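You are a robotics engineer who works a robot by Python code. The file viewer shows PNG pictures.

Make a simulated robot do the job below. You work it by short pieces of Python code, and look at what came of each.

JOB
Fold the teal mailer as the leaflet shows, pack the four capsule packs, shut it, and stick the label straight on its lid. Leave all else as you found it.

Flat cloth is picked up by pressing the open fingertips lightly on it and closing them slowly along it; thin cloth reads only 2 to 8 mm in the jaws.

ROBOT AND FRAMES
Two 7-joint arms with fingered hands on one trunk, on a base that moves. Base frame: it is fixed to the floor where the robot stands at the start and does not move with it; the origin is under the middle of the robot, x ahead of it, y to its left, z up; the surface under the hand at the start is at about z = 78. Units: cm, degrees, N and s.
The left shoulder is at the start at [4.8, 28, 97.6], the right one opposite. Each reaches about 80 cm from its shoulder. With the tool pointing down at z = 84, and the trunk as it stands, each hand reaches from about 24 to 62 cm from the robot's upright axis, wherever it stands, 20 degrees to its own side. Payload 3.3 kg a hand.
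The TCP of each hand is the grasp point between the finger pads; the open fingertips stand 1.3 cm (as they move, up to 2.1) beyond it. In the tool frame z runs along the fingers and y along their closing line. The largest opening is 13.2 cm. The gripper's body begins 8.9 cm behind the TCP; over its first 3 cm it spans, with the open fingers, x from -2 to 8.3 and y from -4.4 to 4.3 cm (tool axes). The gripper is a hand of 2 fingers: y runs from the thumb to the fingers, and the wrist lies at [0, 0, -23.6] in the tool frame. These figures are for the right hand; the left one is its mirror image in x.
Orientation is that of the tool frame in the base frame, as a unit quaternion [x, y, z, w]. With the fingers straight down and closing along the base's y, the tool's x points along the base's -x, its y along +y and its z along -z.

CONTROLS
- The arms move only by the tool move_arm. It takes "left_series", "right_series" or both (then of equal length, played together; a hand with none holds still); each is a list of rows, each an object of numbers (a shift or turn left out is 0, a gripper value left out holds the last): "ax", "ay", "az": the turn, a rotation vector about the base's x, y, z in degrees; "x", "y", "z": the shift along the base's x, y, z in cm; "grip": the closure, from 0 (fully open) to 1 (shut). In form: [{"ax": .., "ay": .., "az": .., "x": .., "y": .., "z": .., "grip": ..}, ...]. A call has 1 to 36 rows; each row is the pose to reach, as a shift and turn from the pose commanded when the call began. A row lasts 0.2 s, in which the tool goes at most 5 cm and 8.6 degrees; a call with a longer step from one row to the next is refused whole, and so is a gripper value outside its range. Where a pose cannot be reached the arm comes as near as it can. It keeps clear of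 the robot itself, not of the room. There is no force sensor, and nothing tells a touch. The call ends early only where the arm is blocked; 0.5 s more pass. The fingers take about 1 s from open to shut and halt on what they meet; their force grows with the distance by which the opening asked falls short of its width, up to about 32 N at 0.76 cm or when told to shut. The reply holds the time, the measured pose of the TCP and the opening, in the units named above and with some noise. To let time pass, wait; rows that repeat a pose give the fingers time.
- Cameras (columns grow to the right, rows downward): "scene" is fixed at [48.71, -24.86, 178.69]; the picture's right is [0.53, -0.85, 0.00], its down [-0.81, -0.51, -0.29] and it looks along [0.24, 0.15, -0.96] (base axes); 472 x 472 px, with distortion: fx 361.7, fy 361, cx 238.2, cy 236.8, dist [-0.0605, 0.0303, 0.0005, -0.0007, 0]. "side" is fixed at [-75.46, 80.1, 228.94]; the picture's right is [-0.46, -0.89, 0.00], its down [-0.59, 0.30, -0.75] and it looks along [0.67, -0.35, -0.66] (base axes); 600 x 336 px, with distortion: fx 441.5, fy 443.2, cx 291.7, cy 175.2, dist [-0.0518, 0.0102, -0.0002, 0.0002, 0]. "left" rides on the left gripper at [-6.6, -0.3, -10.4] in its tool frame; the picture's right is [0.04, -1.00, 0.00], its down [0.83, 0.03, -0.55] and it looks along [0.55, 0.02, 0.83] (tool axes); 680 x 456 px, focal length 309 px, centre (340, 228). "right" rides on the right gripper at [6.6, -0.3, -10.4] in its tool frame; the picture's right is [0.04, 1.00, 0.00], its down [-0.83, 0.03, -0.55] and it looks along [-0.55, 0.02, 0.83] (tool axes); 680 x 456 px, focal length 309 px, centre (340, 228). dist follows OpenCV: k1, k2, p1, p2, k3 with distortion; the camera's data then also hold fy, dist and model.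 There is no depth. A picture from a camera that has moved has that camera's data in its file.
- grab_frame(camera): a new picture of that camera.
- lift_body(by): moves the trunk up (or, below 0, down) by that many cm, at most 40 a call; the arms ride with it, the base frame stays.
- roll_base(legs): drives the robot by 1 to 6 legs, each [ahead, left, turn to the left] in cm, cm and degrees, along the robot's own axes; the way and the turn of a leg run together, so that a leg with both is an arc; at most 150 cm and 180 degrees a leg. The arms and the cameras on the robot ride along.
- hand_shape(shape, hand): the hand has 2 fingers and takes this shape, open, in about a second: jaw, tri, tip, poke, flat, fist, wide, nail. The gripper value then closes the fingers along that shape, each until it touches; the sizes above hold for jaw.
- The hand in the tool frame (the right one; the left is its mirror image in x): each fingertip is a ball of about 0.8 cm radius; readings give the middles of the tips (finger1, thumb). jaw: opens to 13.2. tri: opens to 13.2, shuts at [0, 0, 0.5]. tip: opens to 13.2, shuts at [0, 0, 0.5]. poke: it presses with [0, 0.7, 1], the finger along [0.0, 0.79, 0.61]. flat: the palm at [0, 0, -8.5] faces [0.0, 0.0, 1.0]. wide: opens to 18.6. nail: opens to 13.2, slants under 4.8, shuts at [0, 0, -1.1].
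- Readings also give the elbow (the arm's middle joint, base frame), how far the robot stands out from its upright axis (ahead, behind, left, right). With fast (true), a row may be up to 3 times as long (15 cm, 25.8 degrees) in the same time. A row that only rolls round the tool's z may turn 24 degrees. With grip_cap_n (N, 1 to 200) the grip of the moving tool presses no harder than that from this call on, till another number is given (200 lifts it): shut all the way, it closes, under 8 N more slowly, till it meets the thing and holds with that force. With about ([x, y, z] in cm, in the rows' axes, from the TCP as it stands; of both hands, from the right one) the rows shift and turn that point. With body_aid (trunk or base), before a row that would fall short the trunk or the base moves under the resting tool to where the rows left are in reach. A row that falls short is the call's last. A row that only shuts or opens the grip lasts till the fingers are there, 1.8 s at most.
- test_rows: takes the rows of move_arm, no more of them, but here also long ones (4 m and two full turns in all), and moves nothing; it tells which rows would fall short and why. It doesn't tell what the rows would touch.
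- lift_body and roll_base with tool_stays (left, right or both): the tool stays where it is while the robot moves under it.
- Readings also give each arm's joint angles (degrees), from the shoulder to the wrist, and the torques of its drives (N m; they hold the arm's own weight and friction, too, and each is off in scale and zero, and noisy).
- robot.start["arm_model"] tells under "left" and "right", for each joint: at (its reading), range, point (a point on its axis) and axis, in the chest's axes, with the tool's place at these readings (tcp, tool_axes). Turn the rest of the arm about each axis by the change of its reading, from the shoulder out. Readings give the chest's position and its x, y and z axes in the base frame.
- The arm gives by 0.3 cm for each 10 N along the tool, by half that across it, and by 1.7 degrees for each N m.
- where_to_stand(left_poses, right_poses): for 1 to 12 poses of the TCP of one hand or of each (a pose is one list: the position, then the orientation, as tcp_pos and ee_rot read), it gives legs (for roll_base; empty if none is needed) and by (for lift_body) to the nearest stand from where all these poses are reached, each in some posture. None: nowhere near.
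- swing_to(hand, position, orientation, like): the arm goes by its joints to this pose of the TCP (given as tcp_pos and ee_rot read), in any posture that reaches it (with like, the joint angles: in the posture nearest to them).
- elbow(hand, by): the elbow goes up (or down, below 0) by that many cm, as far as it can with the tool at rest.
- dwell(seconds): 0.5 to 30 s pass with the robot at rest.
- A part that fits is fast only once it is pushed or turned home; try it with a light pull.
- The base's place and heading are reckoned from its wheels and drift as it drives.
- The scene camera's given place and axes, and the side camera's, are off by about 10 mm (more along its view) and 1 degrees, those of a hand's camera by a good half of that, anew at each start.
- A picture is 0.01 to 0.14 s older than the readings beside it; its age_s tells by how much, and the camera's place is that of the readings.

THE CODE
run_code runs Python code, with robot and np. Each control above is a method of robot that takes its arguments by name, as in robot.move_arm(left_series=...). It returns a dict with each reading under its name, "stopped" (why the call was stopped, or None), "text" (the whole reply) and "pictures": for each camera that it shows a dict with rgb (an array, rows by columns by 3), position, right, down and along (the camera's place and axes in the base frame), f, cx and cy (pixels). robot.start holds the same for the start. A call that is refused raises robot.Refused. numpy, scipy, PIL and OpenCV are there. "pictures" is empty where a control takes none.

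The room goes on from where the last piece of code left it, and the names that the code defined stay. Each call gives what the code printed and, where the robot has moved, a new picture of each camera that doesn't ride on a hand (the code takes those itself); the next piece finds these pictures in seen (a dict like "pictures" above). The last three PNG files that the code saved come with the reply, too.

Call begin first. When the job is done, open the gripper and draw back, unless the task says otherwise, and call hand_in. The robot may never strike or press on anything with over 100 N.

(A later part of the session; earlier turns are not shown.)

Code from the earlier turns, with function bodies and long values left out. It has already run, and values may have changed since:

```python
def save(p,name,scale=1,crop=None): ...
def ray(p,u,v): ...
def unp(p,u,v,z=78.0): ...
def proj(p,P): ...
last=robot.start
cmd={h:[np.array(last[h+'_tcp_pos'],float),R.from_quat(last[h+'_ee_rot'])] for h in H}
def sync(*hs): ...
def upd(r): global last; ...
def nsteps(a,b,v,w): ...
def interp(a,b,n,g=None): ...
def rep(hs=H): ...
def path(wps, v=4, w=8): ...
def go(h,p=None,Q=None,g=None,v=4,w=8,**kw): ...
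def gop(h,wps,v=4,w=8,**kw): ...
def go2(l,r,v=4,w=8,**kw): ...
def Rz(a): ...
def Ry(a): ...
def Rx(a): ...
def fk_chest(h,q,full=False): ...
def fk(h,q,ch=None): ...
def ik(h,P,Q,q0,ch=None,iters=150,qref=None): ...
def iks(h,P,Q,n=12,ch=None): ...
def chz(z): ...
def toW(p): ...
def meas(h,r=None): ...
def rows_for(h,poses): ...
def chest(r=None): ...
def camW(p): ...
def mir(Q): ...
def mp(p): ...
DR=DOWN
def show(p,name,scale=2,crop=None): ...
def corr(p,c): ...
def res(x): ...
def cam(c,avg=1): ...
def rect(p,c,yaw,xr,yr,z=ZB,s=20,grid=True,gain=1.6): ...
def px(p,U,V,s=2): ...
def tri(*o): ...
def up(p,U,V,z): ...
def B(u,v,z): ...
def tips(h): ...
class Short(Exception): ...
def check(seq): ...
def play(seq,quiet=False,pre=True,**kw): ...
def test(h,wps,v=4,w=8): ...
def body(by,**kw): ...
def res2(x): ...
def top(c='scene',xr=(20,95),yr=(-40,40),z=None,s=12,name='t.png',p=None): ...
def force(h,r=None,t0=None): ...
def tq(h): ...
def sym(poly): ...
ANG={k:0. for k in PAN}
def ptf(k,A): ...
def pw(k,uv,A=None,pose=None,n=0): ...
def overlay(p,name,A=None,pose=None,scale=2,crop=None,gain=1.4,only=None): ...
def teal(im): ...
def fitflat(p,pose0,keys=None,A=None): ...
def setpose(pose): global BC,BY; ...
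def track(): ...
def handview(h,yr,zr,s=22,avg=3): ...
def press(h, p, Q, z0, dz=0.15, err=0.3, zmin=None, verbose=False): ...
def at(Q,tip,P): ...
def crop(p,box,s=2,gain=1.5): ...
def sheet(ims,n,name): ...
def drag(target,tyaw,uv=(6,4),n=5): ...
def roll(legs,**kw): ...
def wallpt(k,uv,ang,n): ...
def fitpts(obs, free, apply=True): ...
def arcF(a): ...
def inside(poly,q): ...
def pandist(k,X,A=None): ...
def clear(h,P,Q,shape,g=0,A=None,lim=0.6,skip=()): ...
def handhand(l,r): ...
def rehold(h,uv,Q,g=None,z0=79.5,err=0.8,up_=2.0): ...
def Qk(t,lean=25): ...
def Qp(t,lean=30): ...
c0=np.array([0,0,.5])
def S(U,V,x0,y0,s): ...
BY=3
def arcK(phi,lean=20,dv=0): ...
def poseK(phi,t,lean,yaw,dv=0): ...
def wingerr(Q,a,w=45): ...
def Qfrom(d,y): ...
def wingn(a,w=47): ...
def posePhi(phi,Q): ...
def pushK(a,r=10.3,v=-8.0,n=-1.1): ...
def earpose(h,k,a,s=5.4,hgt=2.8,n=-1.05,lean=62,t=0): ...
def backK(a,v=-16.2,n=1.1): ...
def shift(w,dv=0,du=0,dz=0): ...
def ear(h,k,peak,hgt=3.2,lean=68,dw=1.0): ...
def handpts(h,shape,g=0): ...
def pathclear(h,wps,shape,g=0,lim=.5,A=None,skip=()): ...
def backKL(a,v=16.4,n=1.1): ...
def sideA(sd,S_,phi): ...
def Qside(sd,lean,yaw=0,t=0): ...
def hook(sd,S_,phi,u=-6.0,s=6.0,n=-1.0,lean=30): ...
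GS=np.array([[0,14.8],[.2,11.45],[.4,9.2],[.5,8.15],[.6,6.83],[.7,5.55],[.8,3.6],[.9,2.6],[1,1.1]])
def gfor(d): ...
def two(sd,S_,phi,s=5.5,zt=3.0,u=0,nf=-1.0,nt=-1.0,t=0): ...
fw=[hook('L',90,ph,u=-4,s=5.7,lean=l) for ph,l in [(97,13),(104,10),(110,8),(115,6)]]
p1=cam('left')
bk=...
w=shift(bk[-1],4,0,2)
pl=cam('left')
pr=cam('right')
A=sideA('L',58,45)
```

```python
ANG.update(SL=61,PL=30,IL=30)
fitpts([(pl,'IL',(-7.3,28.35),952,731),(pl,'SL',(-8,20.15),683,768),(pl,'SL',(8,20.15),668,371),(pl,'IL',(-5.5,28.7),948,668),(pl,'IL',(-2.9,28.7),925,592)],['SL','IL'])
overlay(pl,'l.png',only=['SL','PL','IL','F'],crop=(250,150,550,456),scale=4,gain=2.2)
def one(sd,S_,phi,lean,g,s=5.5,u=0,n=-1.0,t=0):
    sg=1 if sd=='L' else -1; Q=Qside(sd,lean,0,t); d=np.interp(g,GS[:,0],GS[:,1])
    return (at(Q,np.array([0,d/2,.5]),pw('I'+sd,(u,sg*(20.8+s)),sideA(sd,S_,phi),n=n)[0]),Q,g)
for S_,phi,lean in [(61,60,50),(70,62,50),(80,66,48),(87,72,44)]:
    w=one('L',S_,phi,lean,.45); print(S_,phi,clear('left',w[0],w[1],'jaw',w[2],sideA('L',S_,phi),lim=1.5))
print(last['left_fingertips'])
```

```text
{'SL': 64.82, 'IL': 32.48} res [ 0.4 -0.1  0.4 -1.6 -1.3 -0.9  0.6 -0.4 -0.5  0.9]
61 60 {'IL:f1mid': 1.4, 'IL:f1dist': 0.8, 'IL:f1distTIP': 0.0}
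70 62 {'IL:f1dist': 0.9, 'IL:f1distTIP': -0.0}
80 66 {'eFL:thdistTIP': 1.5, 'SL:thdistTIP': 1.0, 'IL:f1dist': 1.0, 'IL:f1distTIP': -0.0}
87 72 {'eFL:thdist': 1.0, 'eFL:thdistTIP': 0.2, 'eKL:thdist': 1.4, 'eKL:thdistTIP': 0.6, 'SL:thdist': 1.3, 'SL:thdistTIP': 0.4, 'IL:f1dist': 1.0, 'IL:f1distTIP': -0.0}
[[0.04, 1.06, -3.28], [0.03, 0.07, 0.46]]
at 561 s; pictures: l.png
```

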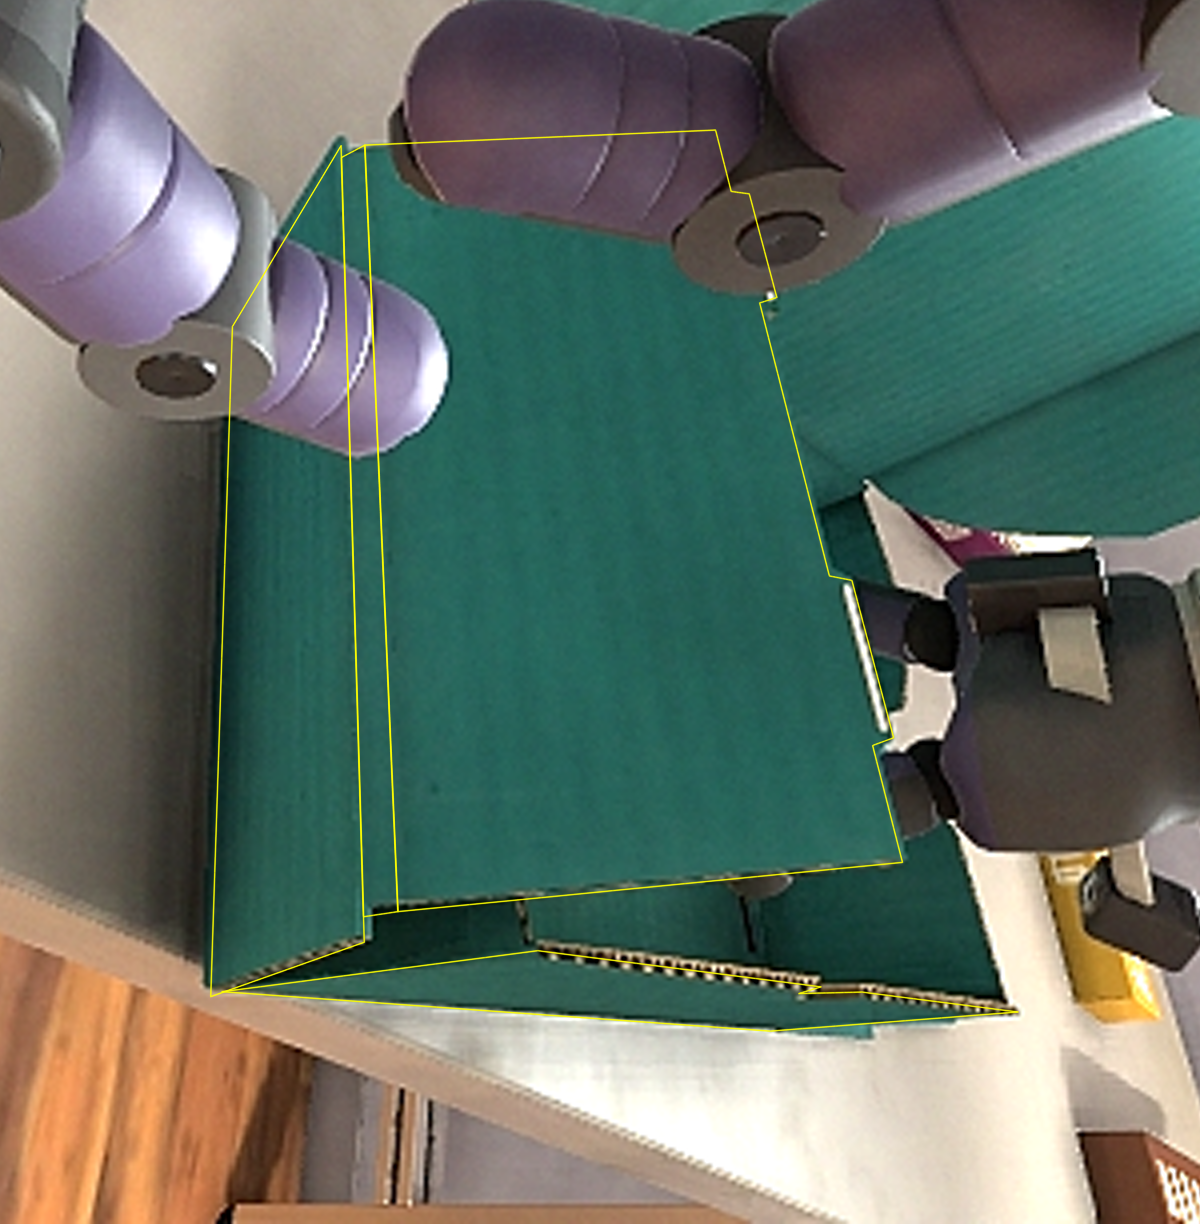

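```python
w0=one('L',65,62,50,.45,n=-4)
print(clear('left',*cmd['left'],'jaw',0,lim=2))
w=shift(cmd['left'],3,2,2); go('left',*w,v=2,quiet=True)
print(clear('left',*cmd['left'],'jaw',0,lim=2))
upd(robot.hand_shape(shape='jaw',hand='left'))
go('left',g=.45,quiet=True,grip_cap_n=15)
print(pathclear('left',[w0],'jaw',.45,lim=1.5))
seqA=[one('L',S_,phi,lean,.45) for S_,phi,lean in [(65,62,50),(72,66,50),(80,72,47),(87,78,42)]]
seqB=[two('L',90,phi,zt=zt,nt=-1.05)[0] for phi,zt in [(90,4.6),(105,4.3),(120,4.0)]]
print(test('left',[w0]+seqA+seqB))
go('left',*w0,v=2); print(last['left_fingertips'])
```

```text
{}
{}
{}
left True 
True
left at [32.21 19.2  89.75] err [-0.1  -0.03  0.01] rot err 0.2 open 7.29 j [84, 66, -106, 114, -28, 15, 59]
[[0.07, 4.38, 0.5], [-0.05, -4.46, 0.49]]
at 567 s; pictures: scene, side
```

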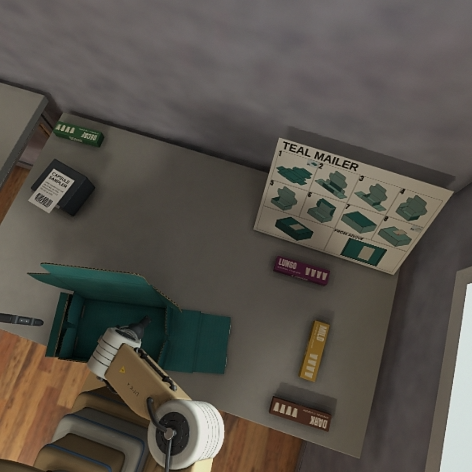

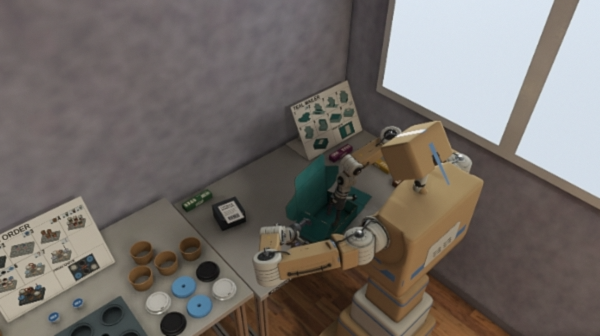

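```python
gop('left',[(w[0],w[1],None) for w in seqA+seqB[:1]],v=.8,quiet=True)
p1=cam('left'); rep(); print(last['left_fingertips'])
overlay(p1,'l.png',A=sideA('L',90,90),gain=2)
```

```text
left at [33.87 10.81 85.62] err [-0.08 -0.1   0.07] rot err 0.2 open 7.33 j [87, 40, -106, 110, -40, -2, 76]
right at [36.83 -1.87 79.7 ] err [0.11 0.18 1.  ] rot err 0.5 open 5.36 j [89, 0, -115, 79, -53, -2, 19]
[[0.0, 4.5, 0.49], [-0.05, -4.46, 0.49]]
at 571 s; pictures: scene, side, l.png
```

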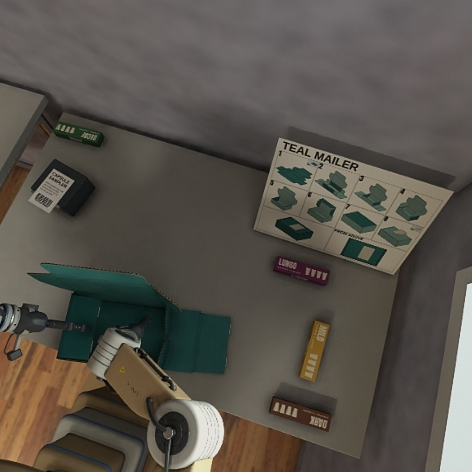

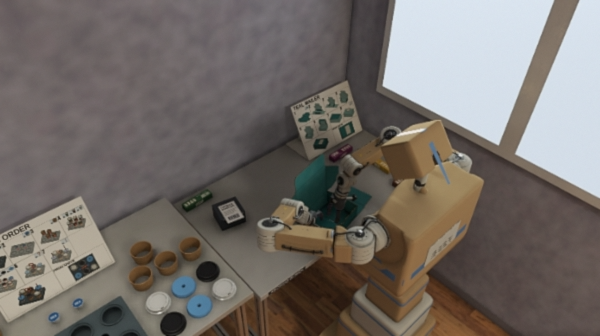

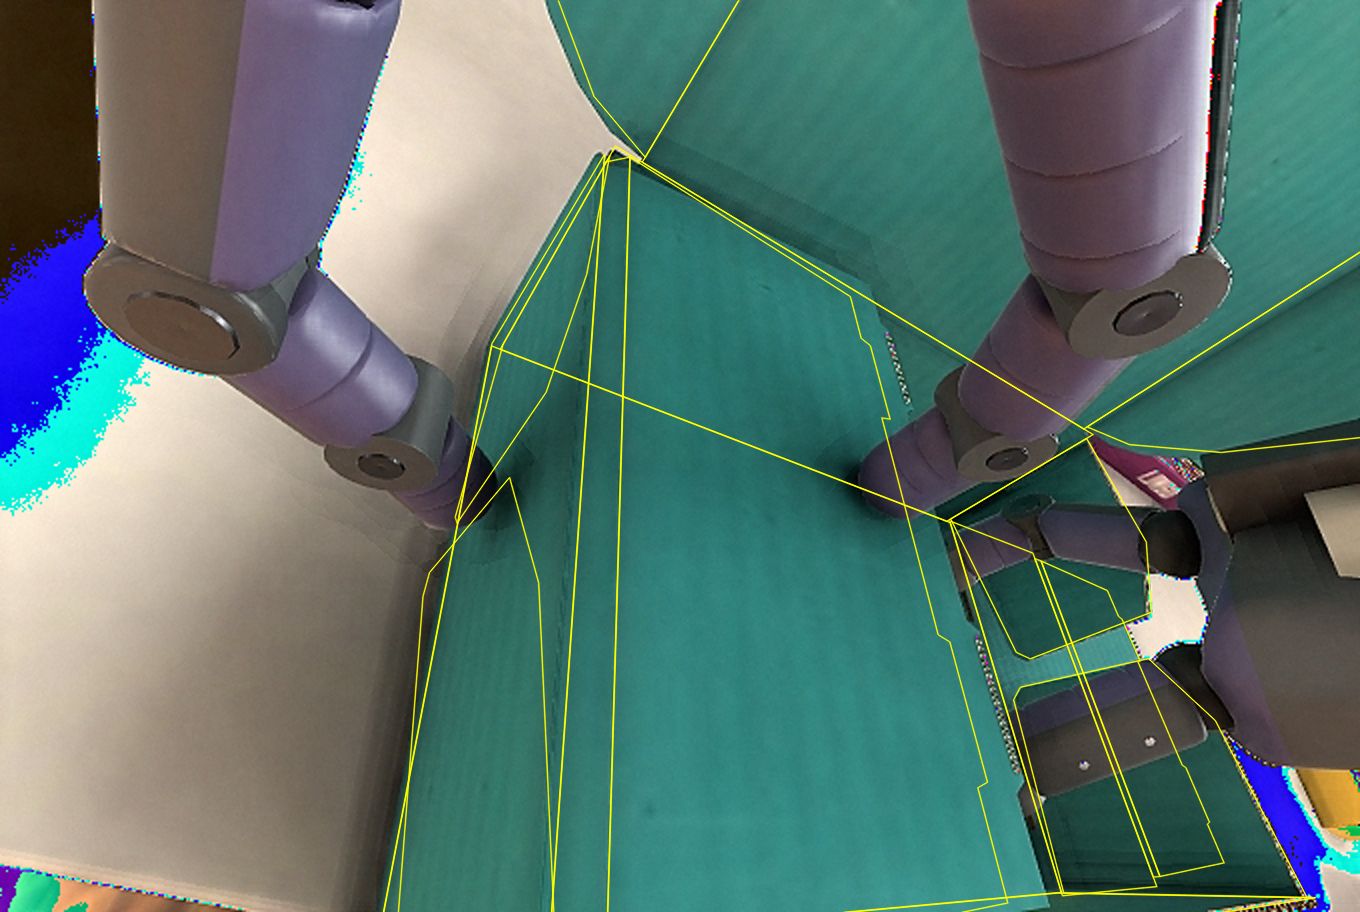

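```python
def roll2(h,sd,lst,u=0,nf=-0.9,nt=-1.0):
    for phi,zt in lst:
        w,lean,d=two(sd,90,phi,zt=zt,u=u,nf=nf,nt=nt)
        go(h,*w,v=.8,w=5,quiet=True)
        ft_=np.array(last[h+'_fingertips']); print(phi,'g %.2f want %.1f got %.1f'%(w[2],d,ft_[0,1]-ft_[1,1]),'err',np.round(meas(h)[0]-cmd[h][0],2))
roll2('left','L',[(98,4.45),(108,4.25),(118,4.0),(127,3.8),(135,3.5)])
p1=cam('left'); p2=cam('right')
overlay(p1,'l.png',A=sideA('L',90,135)); overlay(p2,'r.png',A=sideA('L',90,135),gain=1.8)
```

```text
98 g 0.50 want 8.1 got 6.4 err [-0.04  0.2   0.03]
108 g 0.53 want 7.7 got 7.1 err [-0.13  0.19  0.07]
118 g 0.57 want 7.2 got 7.4 err [-0.07 -0.02  0.38]
127 g 0.61 want 6.7 got 6.5 err [-0.02 -0.02  0.2 ]
135 g 0.64 want 6.3 got 6.4 err [-0.04 -0.1   0.3 ]
at 575 s; pictures: scene, side, l.png, r.png
```

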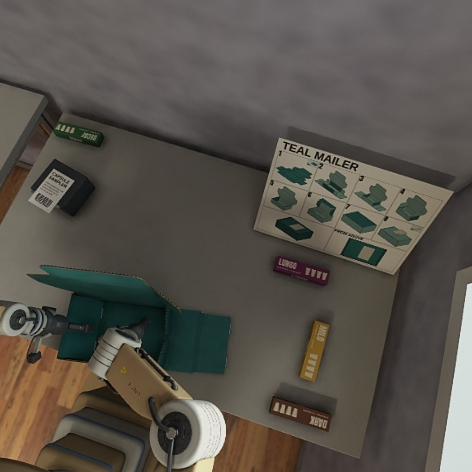

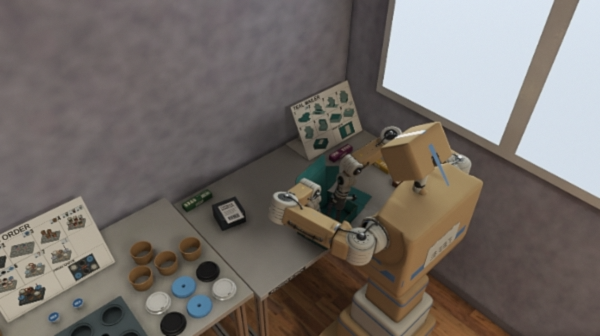

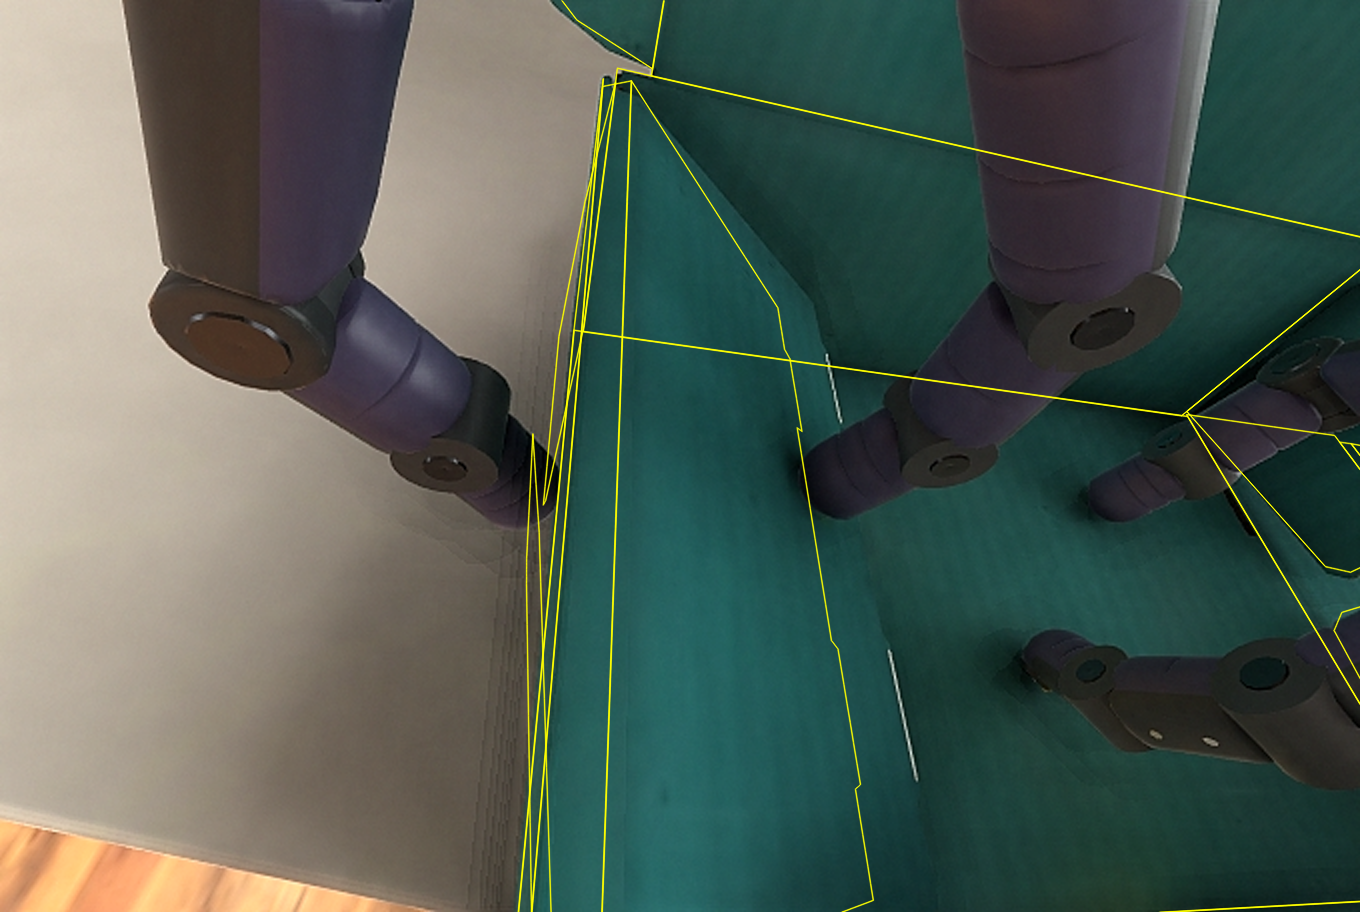

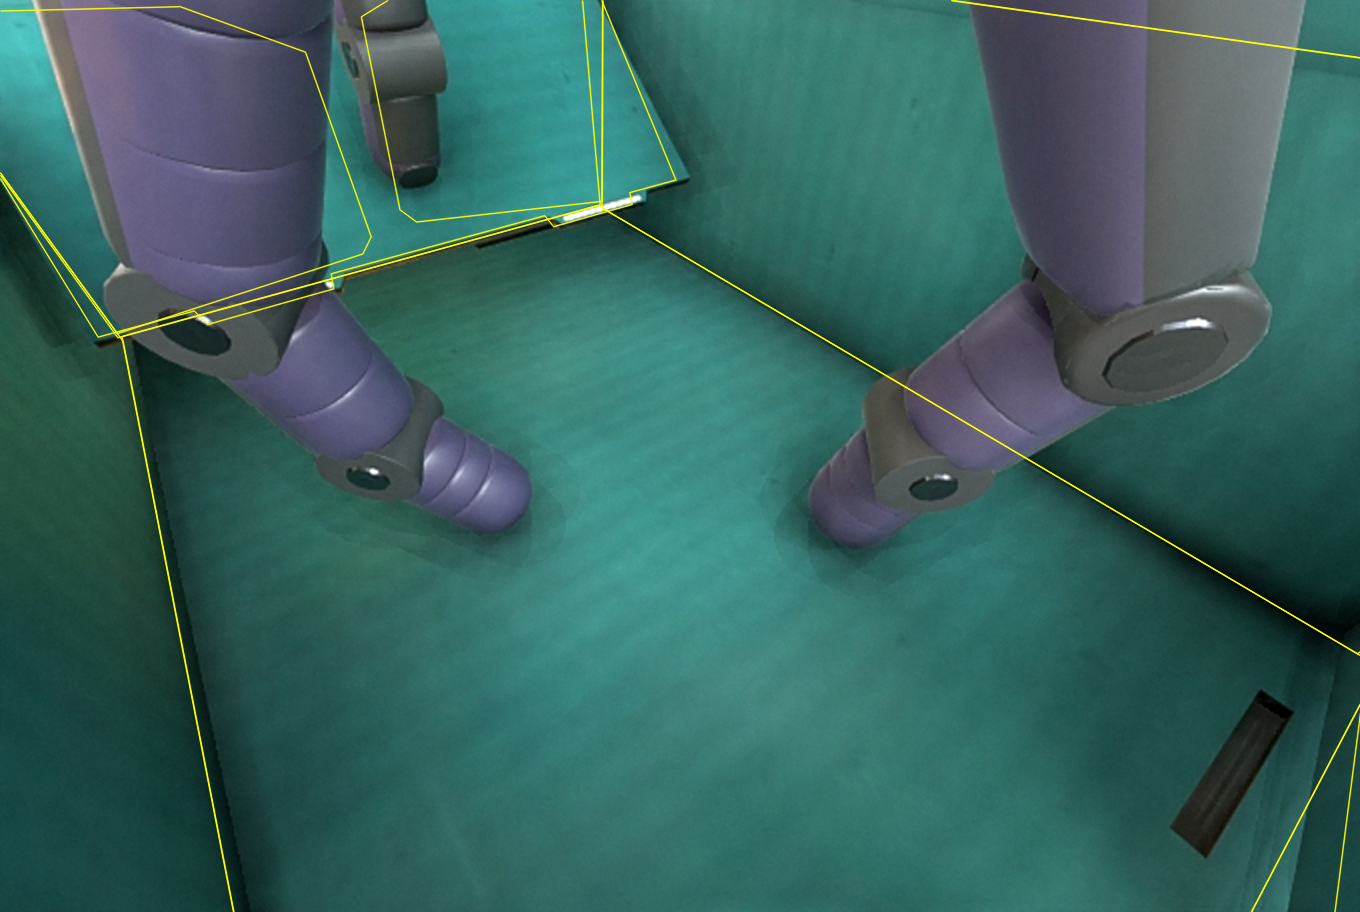

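```python
roll2('left','L',[(143,3.25),(151,3.0),(159,2.8),(166,2.6),(173,2.5)])
p1=cam('left'); p2=cam('right')
overlay(p1,'l.png',A=sideA('L',90,173)); show(p2,'r.png',3,crop=(0,0,400,260))
```

```text
143 g 0.69 want 5.7 got 5.4 err [-0.05 -0.09  0.03]
151 g 0.72 want 5.1 got 5.3 err [ 0.07 -0.19  0.18]
159 g 0.76 want 4.5 got 3.5 err [-0.14  0.05  0.13]
166 g 0.79 want 3.9 got 4.1 err [ 0.02 -0.07  0.18]
173 g 0.84 want 3.2 got 3.6 err [ 0.03 -0.28  0.11]
at 580 s; pictures: scene, side, l.png, r.png
```

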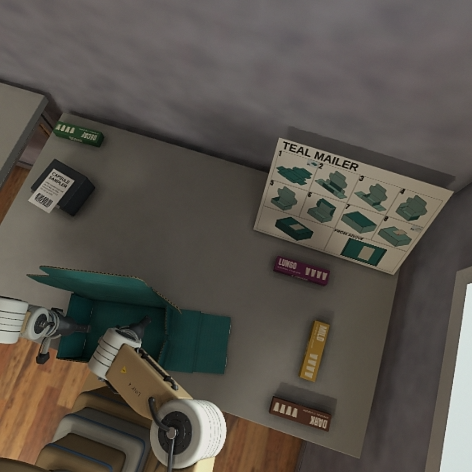

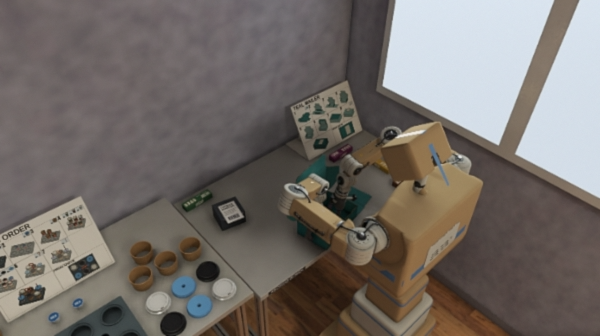

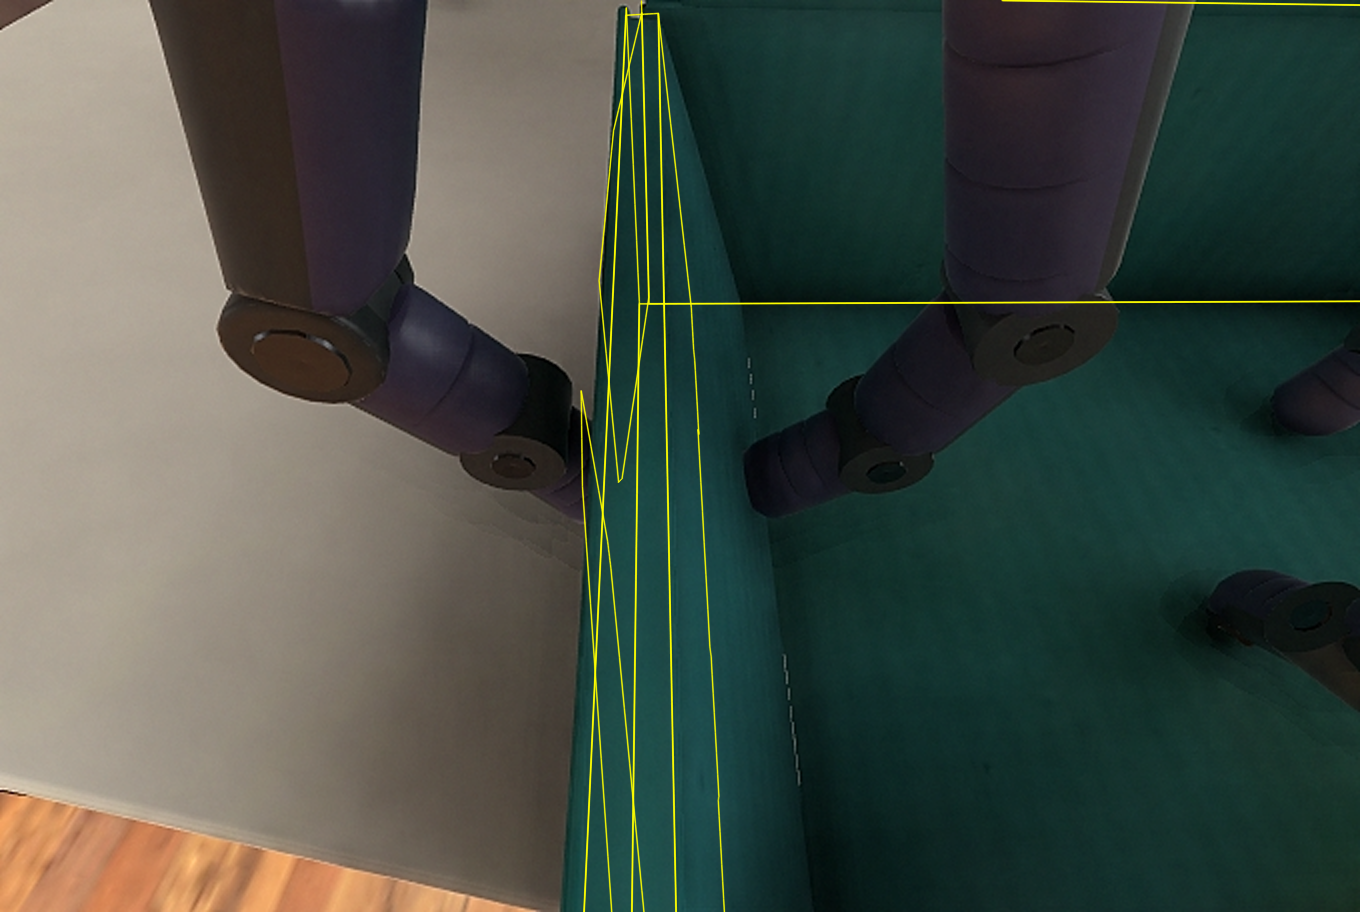

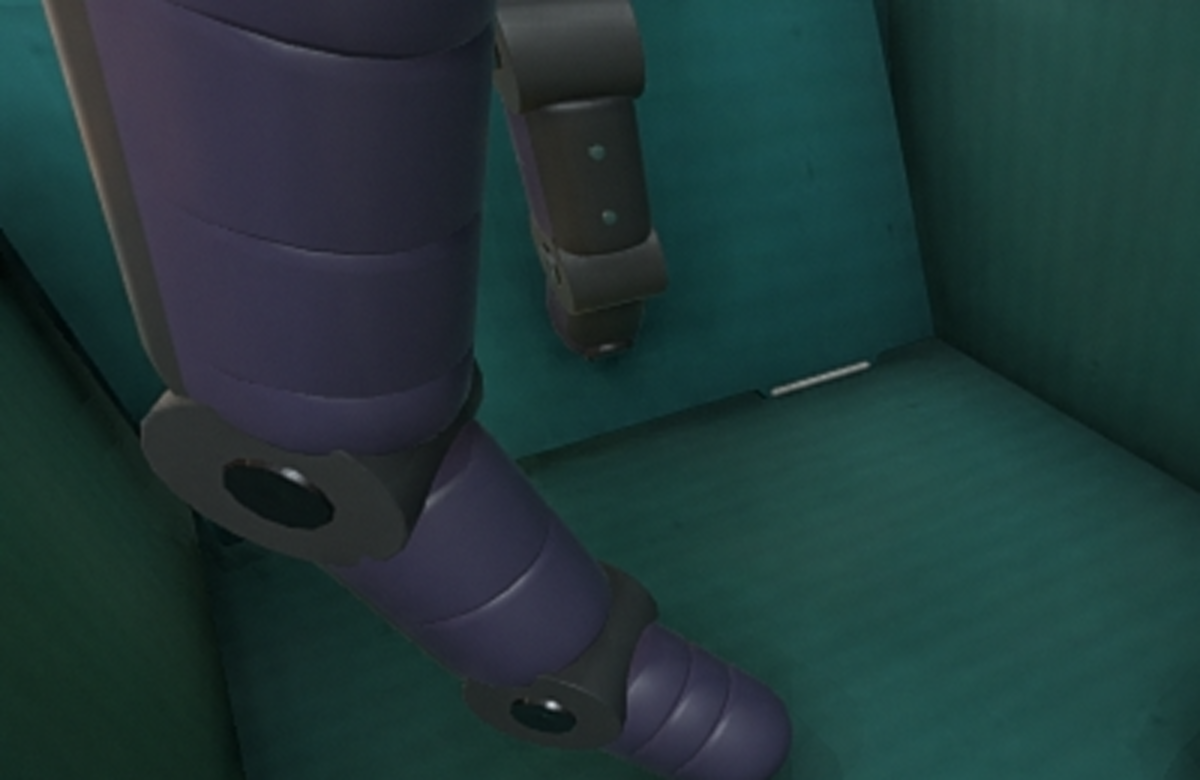

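```python
w,lean,d=two('L',90,180,zt=2.5,nf=-.9,nt=-1.0)
w=(w[0],Qside('L',0))
go('left',w[0],w[1],.88,v=.5,w=3,quiet=True); print(last['left_fingertips'])
go('left',g=1.0,grip_cap_n=15); upd(robot.dwell(seconds=.5)); print(last['left_fingertips']); rep()
p1=cam('left'); p2=cam('right')
overlay(p1,'l.png',A=sideA('L',90,180)); show(p2,'r.png',3,crop=(0,0,400,260))
```

```text
[[0.06, 1.91, 0.41], [-0.02, -1.7, 0.25]]
left at [33.64 12.21 81.33] err [ 0.05 -0.53  0.23] rot err 0.5 open 2.51 j [95, 9, -114, 92, -66, 3, 94]
[[0.06, 1.91, 0.41], [0.1, -1.55, 0.28]]
left at [33.64 12.22 81.33] err [ 0.05 -0.52  0.23] rot err 0.5 open 2.51 j [95, 9, -114, 92, -66, 3, 94]
right at [36.82 -1.92 79.77] err [0.1  0.13 1.07] rot err 0.5 open 5.22 j [90, 1, -114, 81, -53, -2, 19]
at 581 s; pictures: scene, side, l.png, r.png
```

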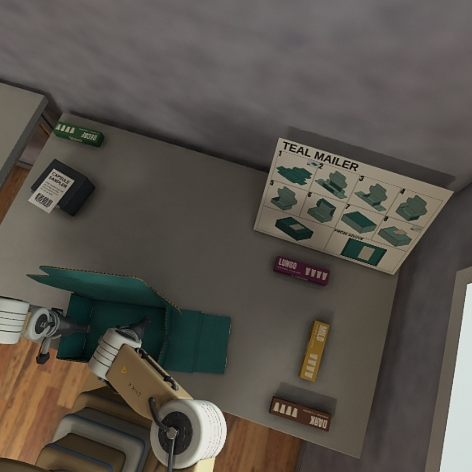

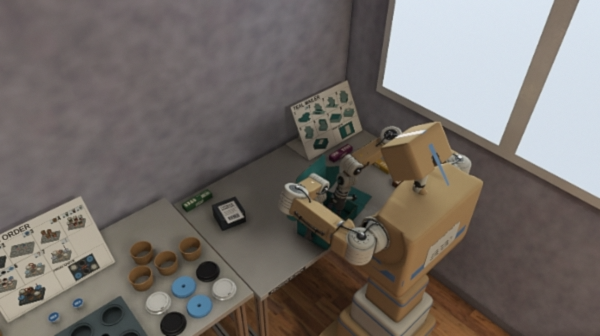

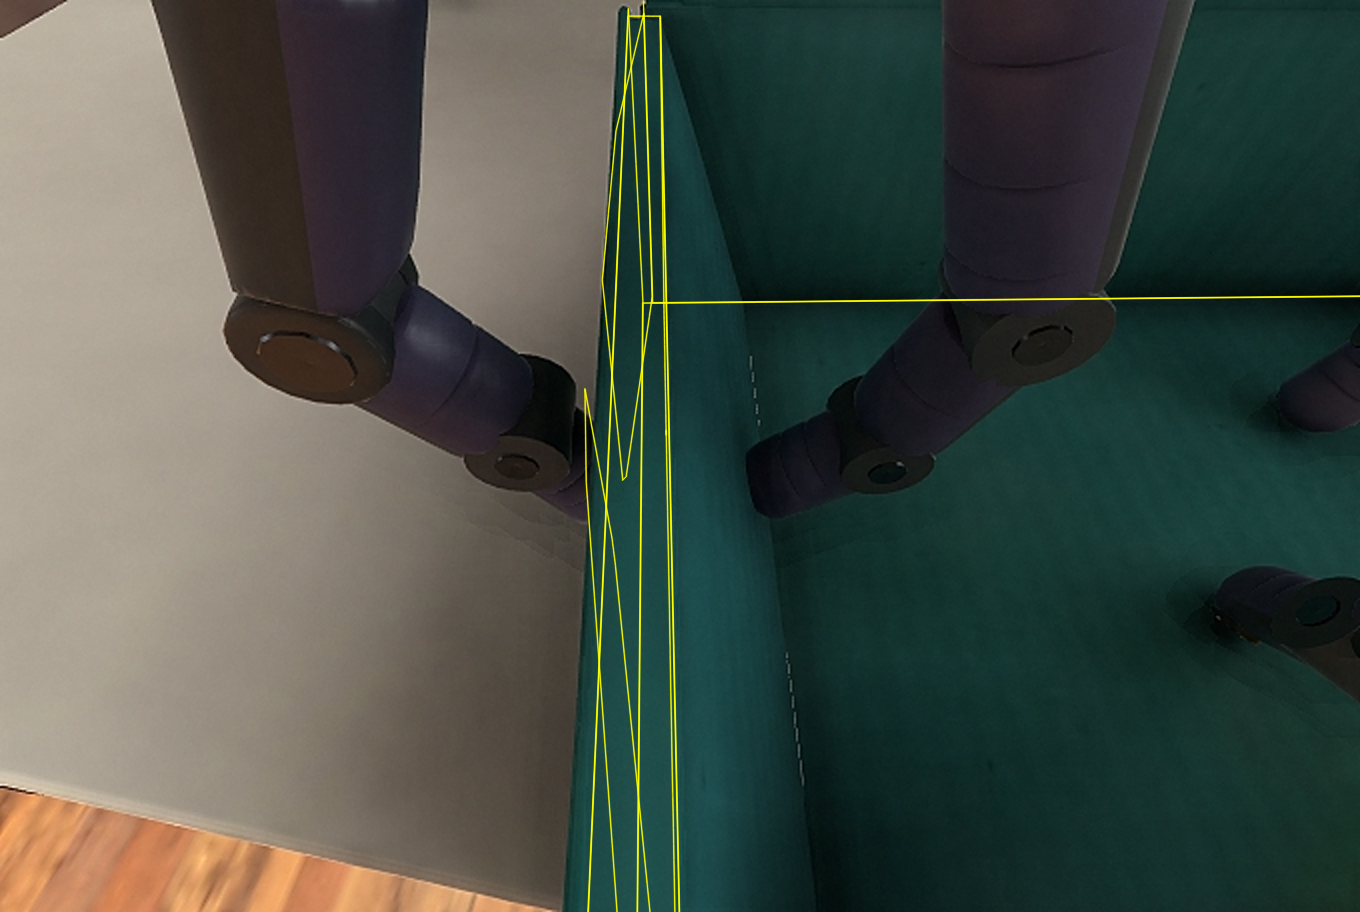

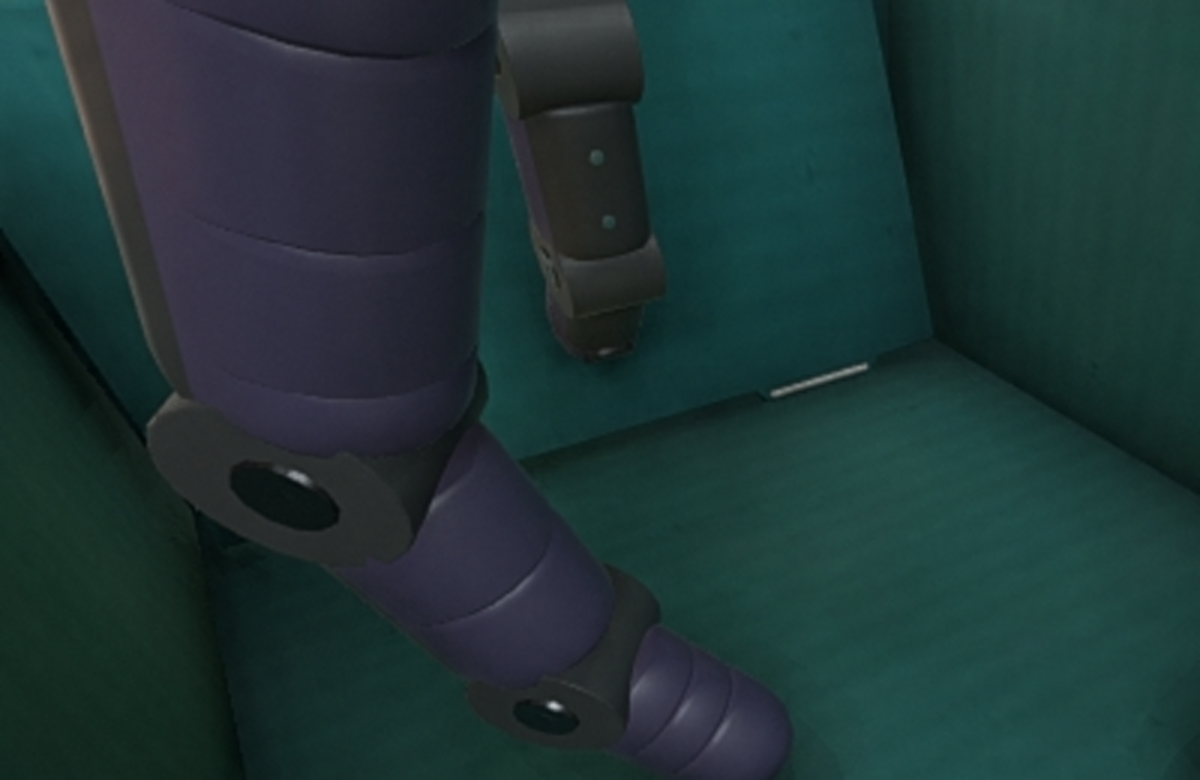

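```python
print([k for k in last if k.startswith('left')])
tq=lambda h:np.array(last[[k for k in last if k.startswith(h) and 'torq' in k][0]])
print(tq('left'))
go('left',g=1.0,grip_cap_n=30); upd(robot.dwell(seconds=.7)); print(last['left_fingertips'],tq('left')); rep()
p1=cam('left'); p2=cam('right')
sheet([crop(p1,(200,0,600,300),2,1.6),crop(p2,(0,0,400,300),2,1.6)],2,'a.png')
```

```text
['left_tcp_pos', 'left_ee_rot', 'left_opening', 'left_shape', 'left_fingertips', 'left_joint angles', 'left_joint torques', 'left_elbow']
[10.85  1.32  1.81  0.49 -1.99  0.92 -0.12]
left at [33.39 12.53 81.24] err [-0.2  -0.22  0.14] rot err 0.4 open 2.21 j [95, 9, -114, 92, -66, 3, 94]
[[-0.01, 0.8, 0.03], [0.02, -1.04, 0.07]] [12.74 -1.54  6.34  0.29  0.44  0.64 -0.11]
left at [33.54 12.6  81.14] err [-0.05 -0.14  0.04] rot err 0.1 open 1.74 j [95, 9, -114, 92, -66, 3, 94]
right at [36.78 -1.9  79.75] err [0.06 0.15 1.05] rot err 0.4 open 5.27 j [90, 1, -114, 81, -53, -2, 19]
at 583 s; pictures: scene, side, a.png
```

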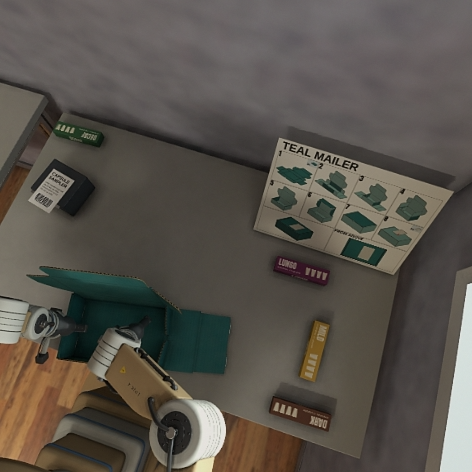

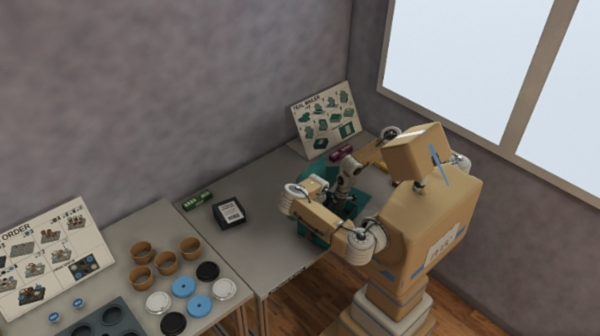

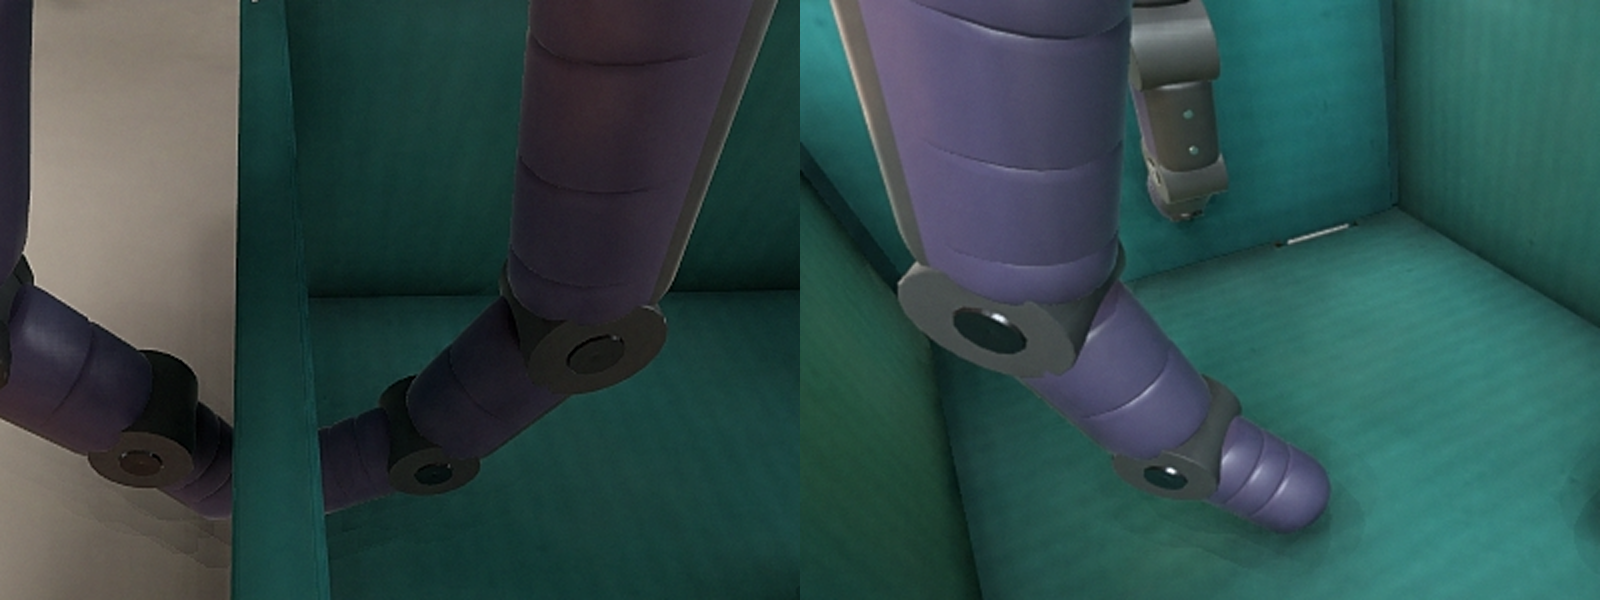

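```python
p0=cam('right',2)
go('left',g=.7); upd(robot.dwell(seconds=.5))
p1=cam('left'); p2=cam('right',2)
ANG.update(SL=90,PL=90,IL=90,eFL=90,eKL=90)
sheet([crop(p0,(200,70,320,150),6,1.7),crop(p2,(200,70,320,150),6,1.7)],2,'a.png'); overlay(p1,'l.png',gain=1.7)
```

```text
left at [33.56 12.66 81.1 ] err [-0.03 -0.09 -0.  ] rot err 0.1 open 4.03 j [95, 9, -115, 92, -66, 3, 93]
at 585 s; pictures: scene, side, a.png, l.png
```

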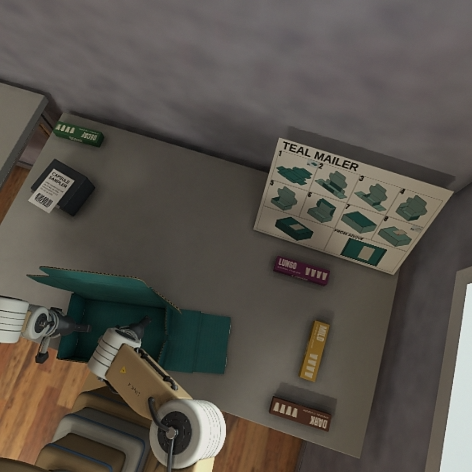

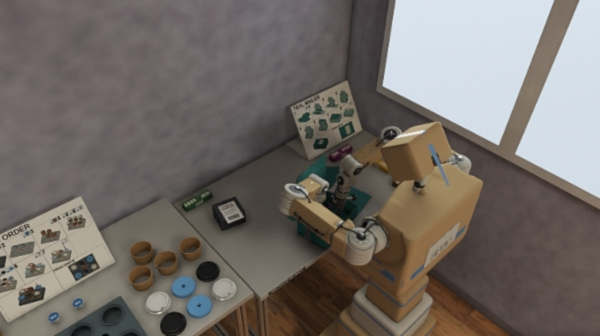

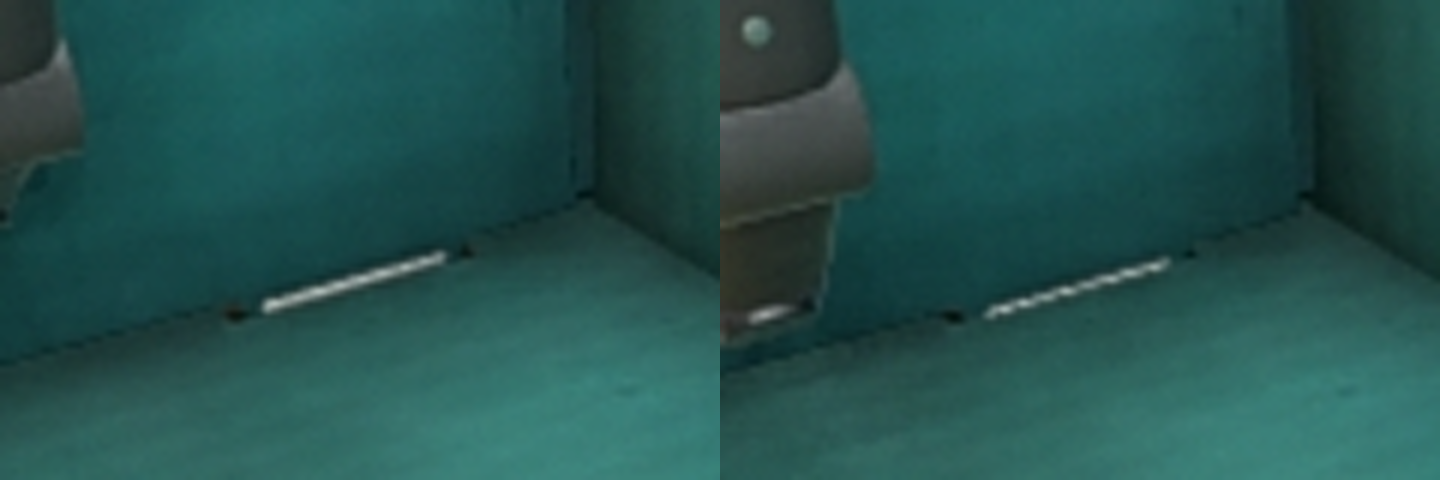

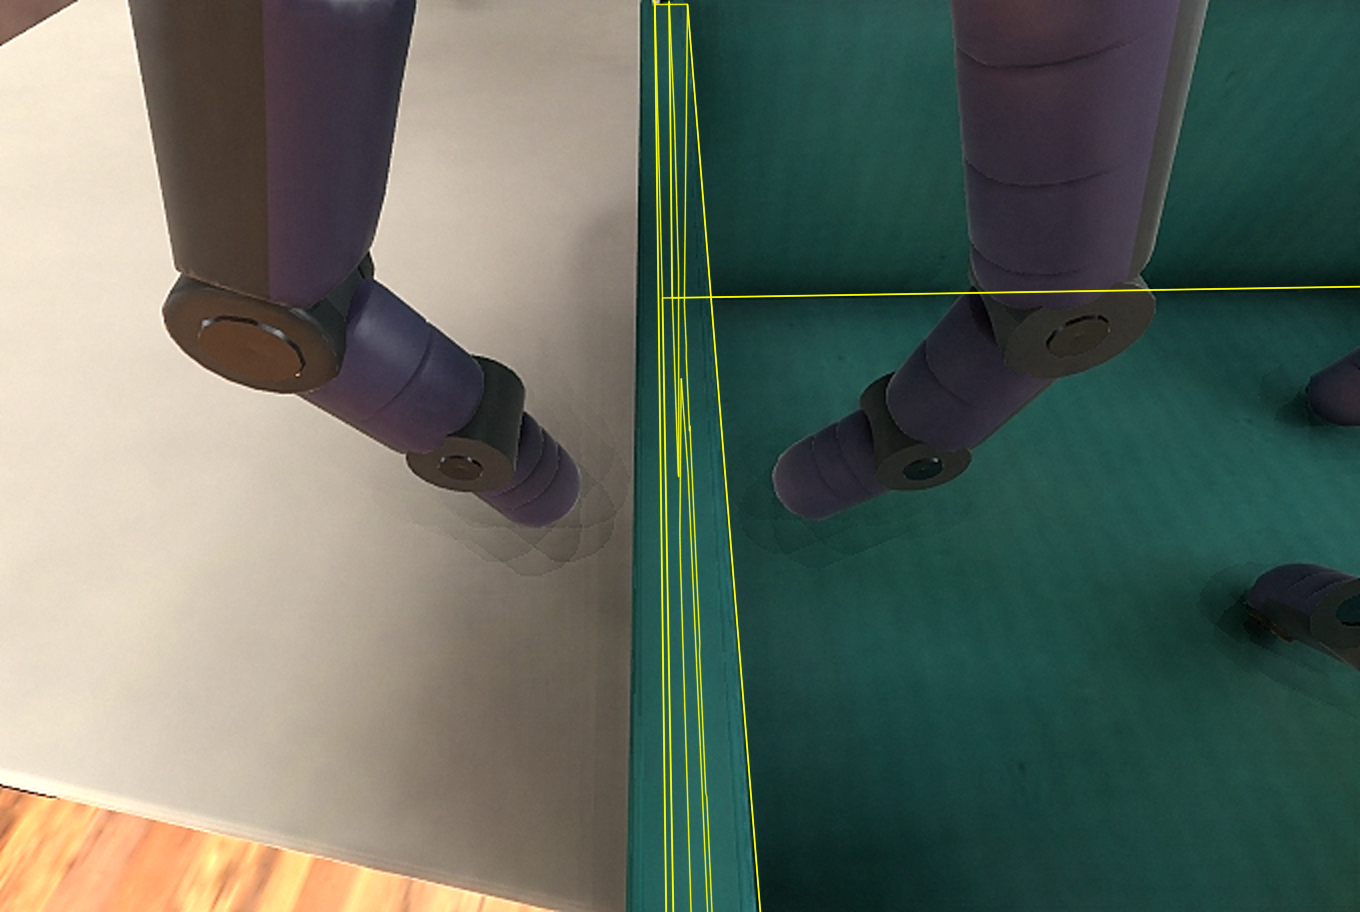

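```python
go('left',cmd['left'][0]+[0,0,9.5],v=2,quiet=True)
pl=cam('left'); overlay(pl,'l.png',gain=1.5)
go('left',g=.9,quiet=True)
def Qh(h,t,yaw=0,lean=0,spin=0):
    Q=Rz(yaw)*Ry(-t)*Rx(lean)*Rz(spin)*DR
    return Rz(BY)*(mir(Q) if h=='left' else Q)
def lidpush(a,t,s=11,v=7,n=1.0,yaw=25,h='left'):
    Q=Qh(h,t,yaw); return (at(Q,c0,pw('lid',(15.75+s,v),dict(ANG,lid=a),n=n)[0]),Q)
wps=[lidpush(a,t) for a,t in [(12,50),(0,50),(-15,50),(-30,45),(-45,40),(-55,35),(-64,32)]]
for a,w in zip((12,0,-15,-30,-45,-55,-64),wps): print(a,np.round(w[0],1),clear('left',*w,'jaw',.9,dict(ANG,lid=a),lim=1),handhand((*w,'jaw',.9),(*meas('right'),'jaw',.6)))
pre=shift(wps[0],5,-2,0)
print(pathclear('left',[pre,wps[0]],'jaw',.9,lim=1.5)); test('left',[pre]+wps)
```

```text
12 [40.6  9.2 97.1] {'lid:thmid': -0.0, 'lid:thdist': -0.2, 'lid:thdistTIP': -0.5, 'lid:f1distTIP': 0.6, 'WL:thprox': 0.9, 'WL:thmid': 0.4} (7.2, 'f1prox', 'wrist2')
0 [42.9  9.7 97.4] {'lid:thmid': 0.3, 'lid:thdist': -0.0, 'lid:thdistTIP': -0.5, 'lid:f1distTIP': 0.6, 'WL:thmid': 0.7} (8.1, 'f1prox', 'wrist2')
-15 [45.7 10.2 96.9] {'lid:thmid': 0.6, 'lid:thdist': 0.1, 'lid:thdistTIP': -0.5, 'lid:f1distTIP': 0.5} (9.6, 'palm', 'wrist2')
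-30 [48.3 10.7 95.8] {'lid:thmid': 0.8, 'lid:thdist': 0.3, 'lid:thdistTIP': -0.4, 'lid:f1distTIP': 0.5} (10.7, 'palm', 'wrist2')
-45 [50.5 11.1 94.1] {'lid:thdist': 0.5, 'lid:thdistTIP': -0.3, 'lid:f1distTIP': 0.4} (11.9, 'palm', 'wrist2')
-55 [51.8 11.4 92.6] {'lid:thdist': 0.6, 'lid:thdistTIP': -0.2, 'lid:f1distTIP': 0.3} (12.8, 'palm', 'wrist2')
-64 [52.6 11.5 91.1] {'lid:thdist': 0.7, 'lid:thdistTIP': -0.1, 'lid:f1distTIP': 0.2} (13.5, 'palm', 'wrist2')
{}
left True
at 588 s; pictures: scene, side, l.png
```

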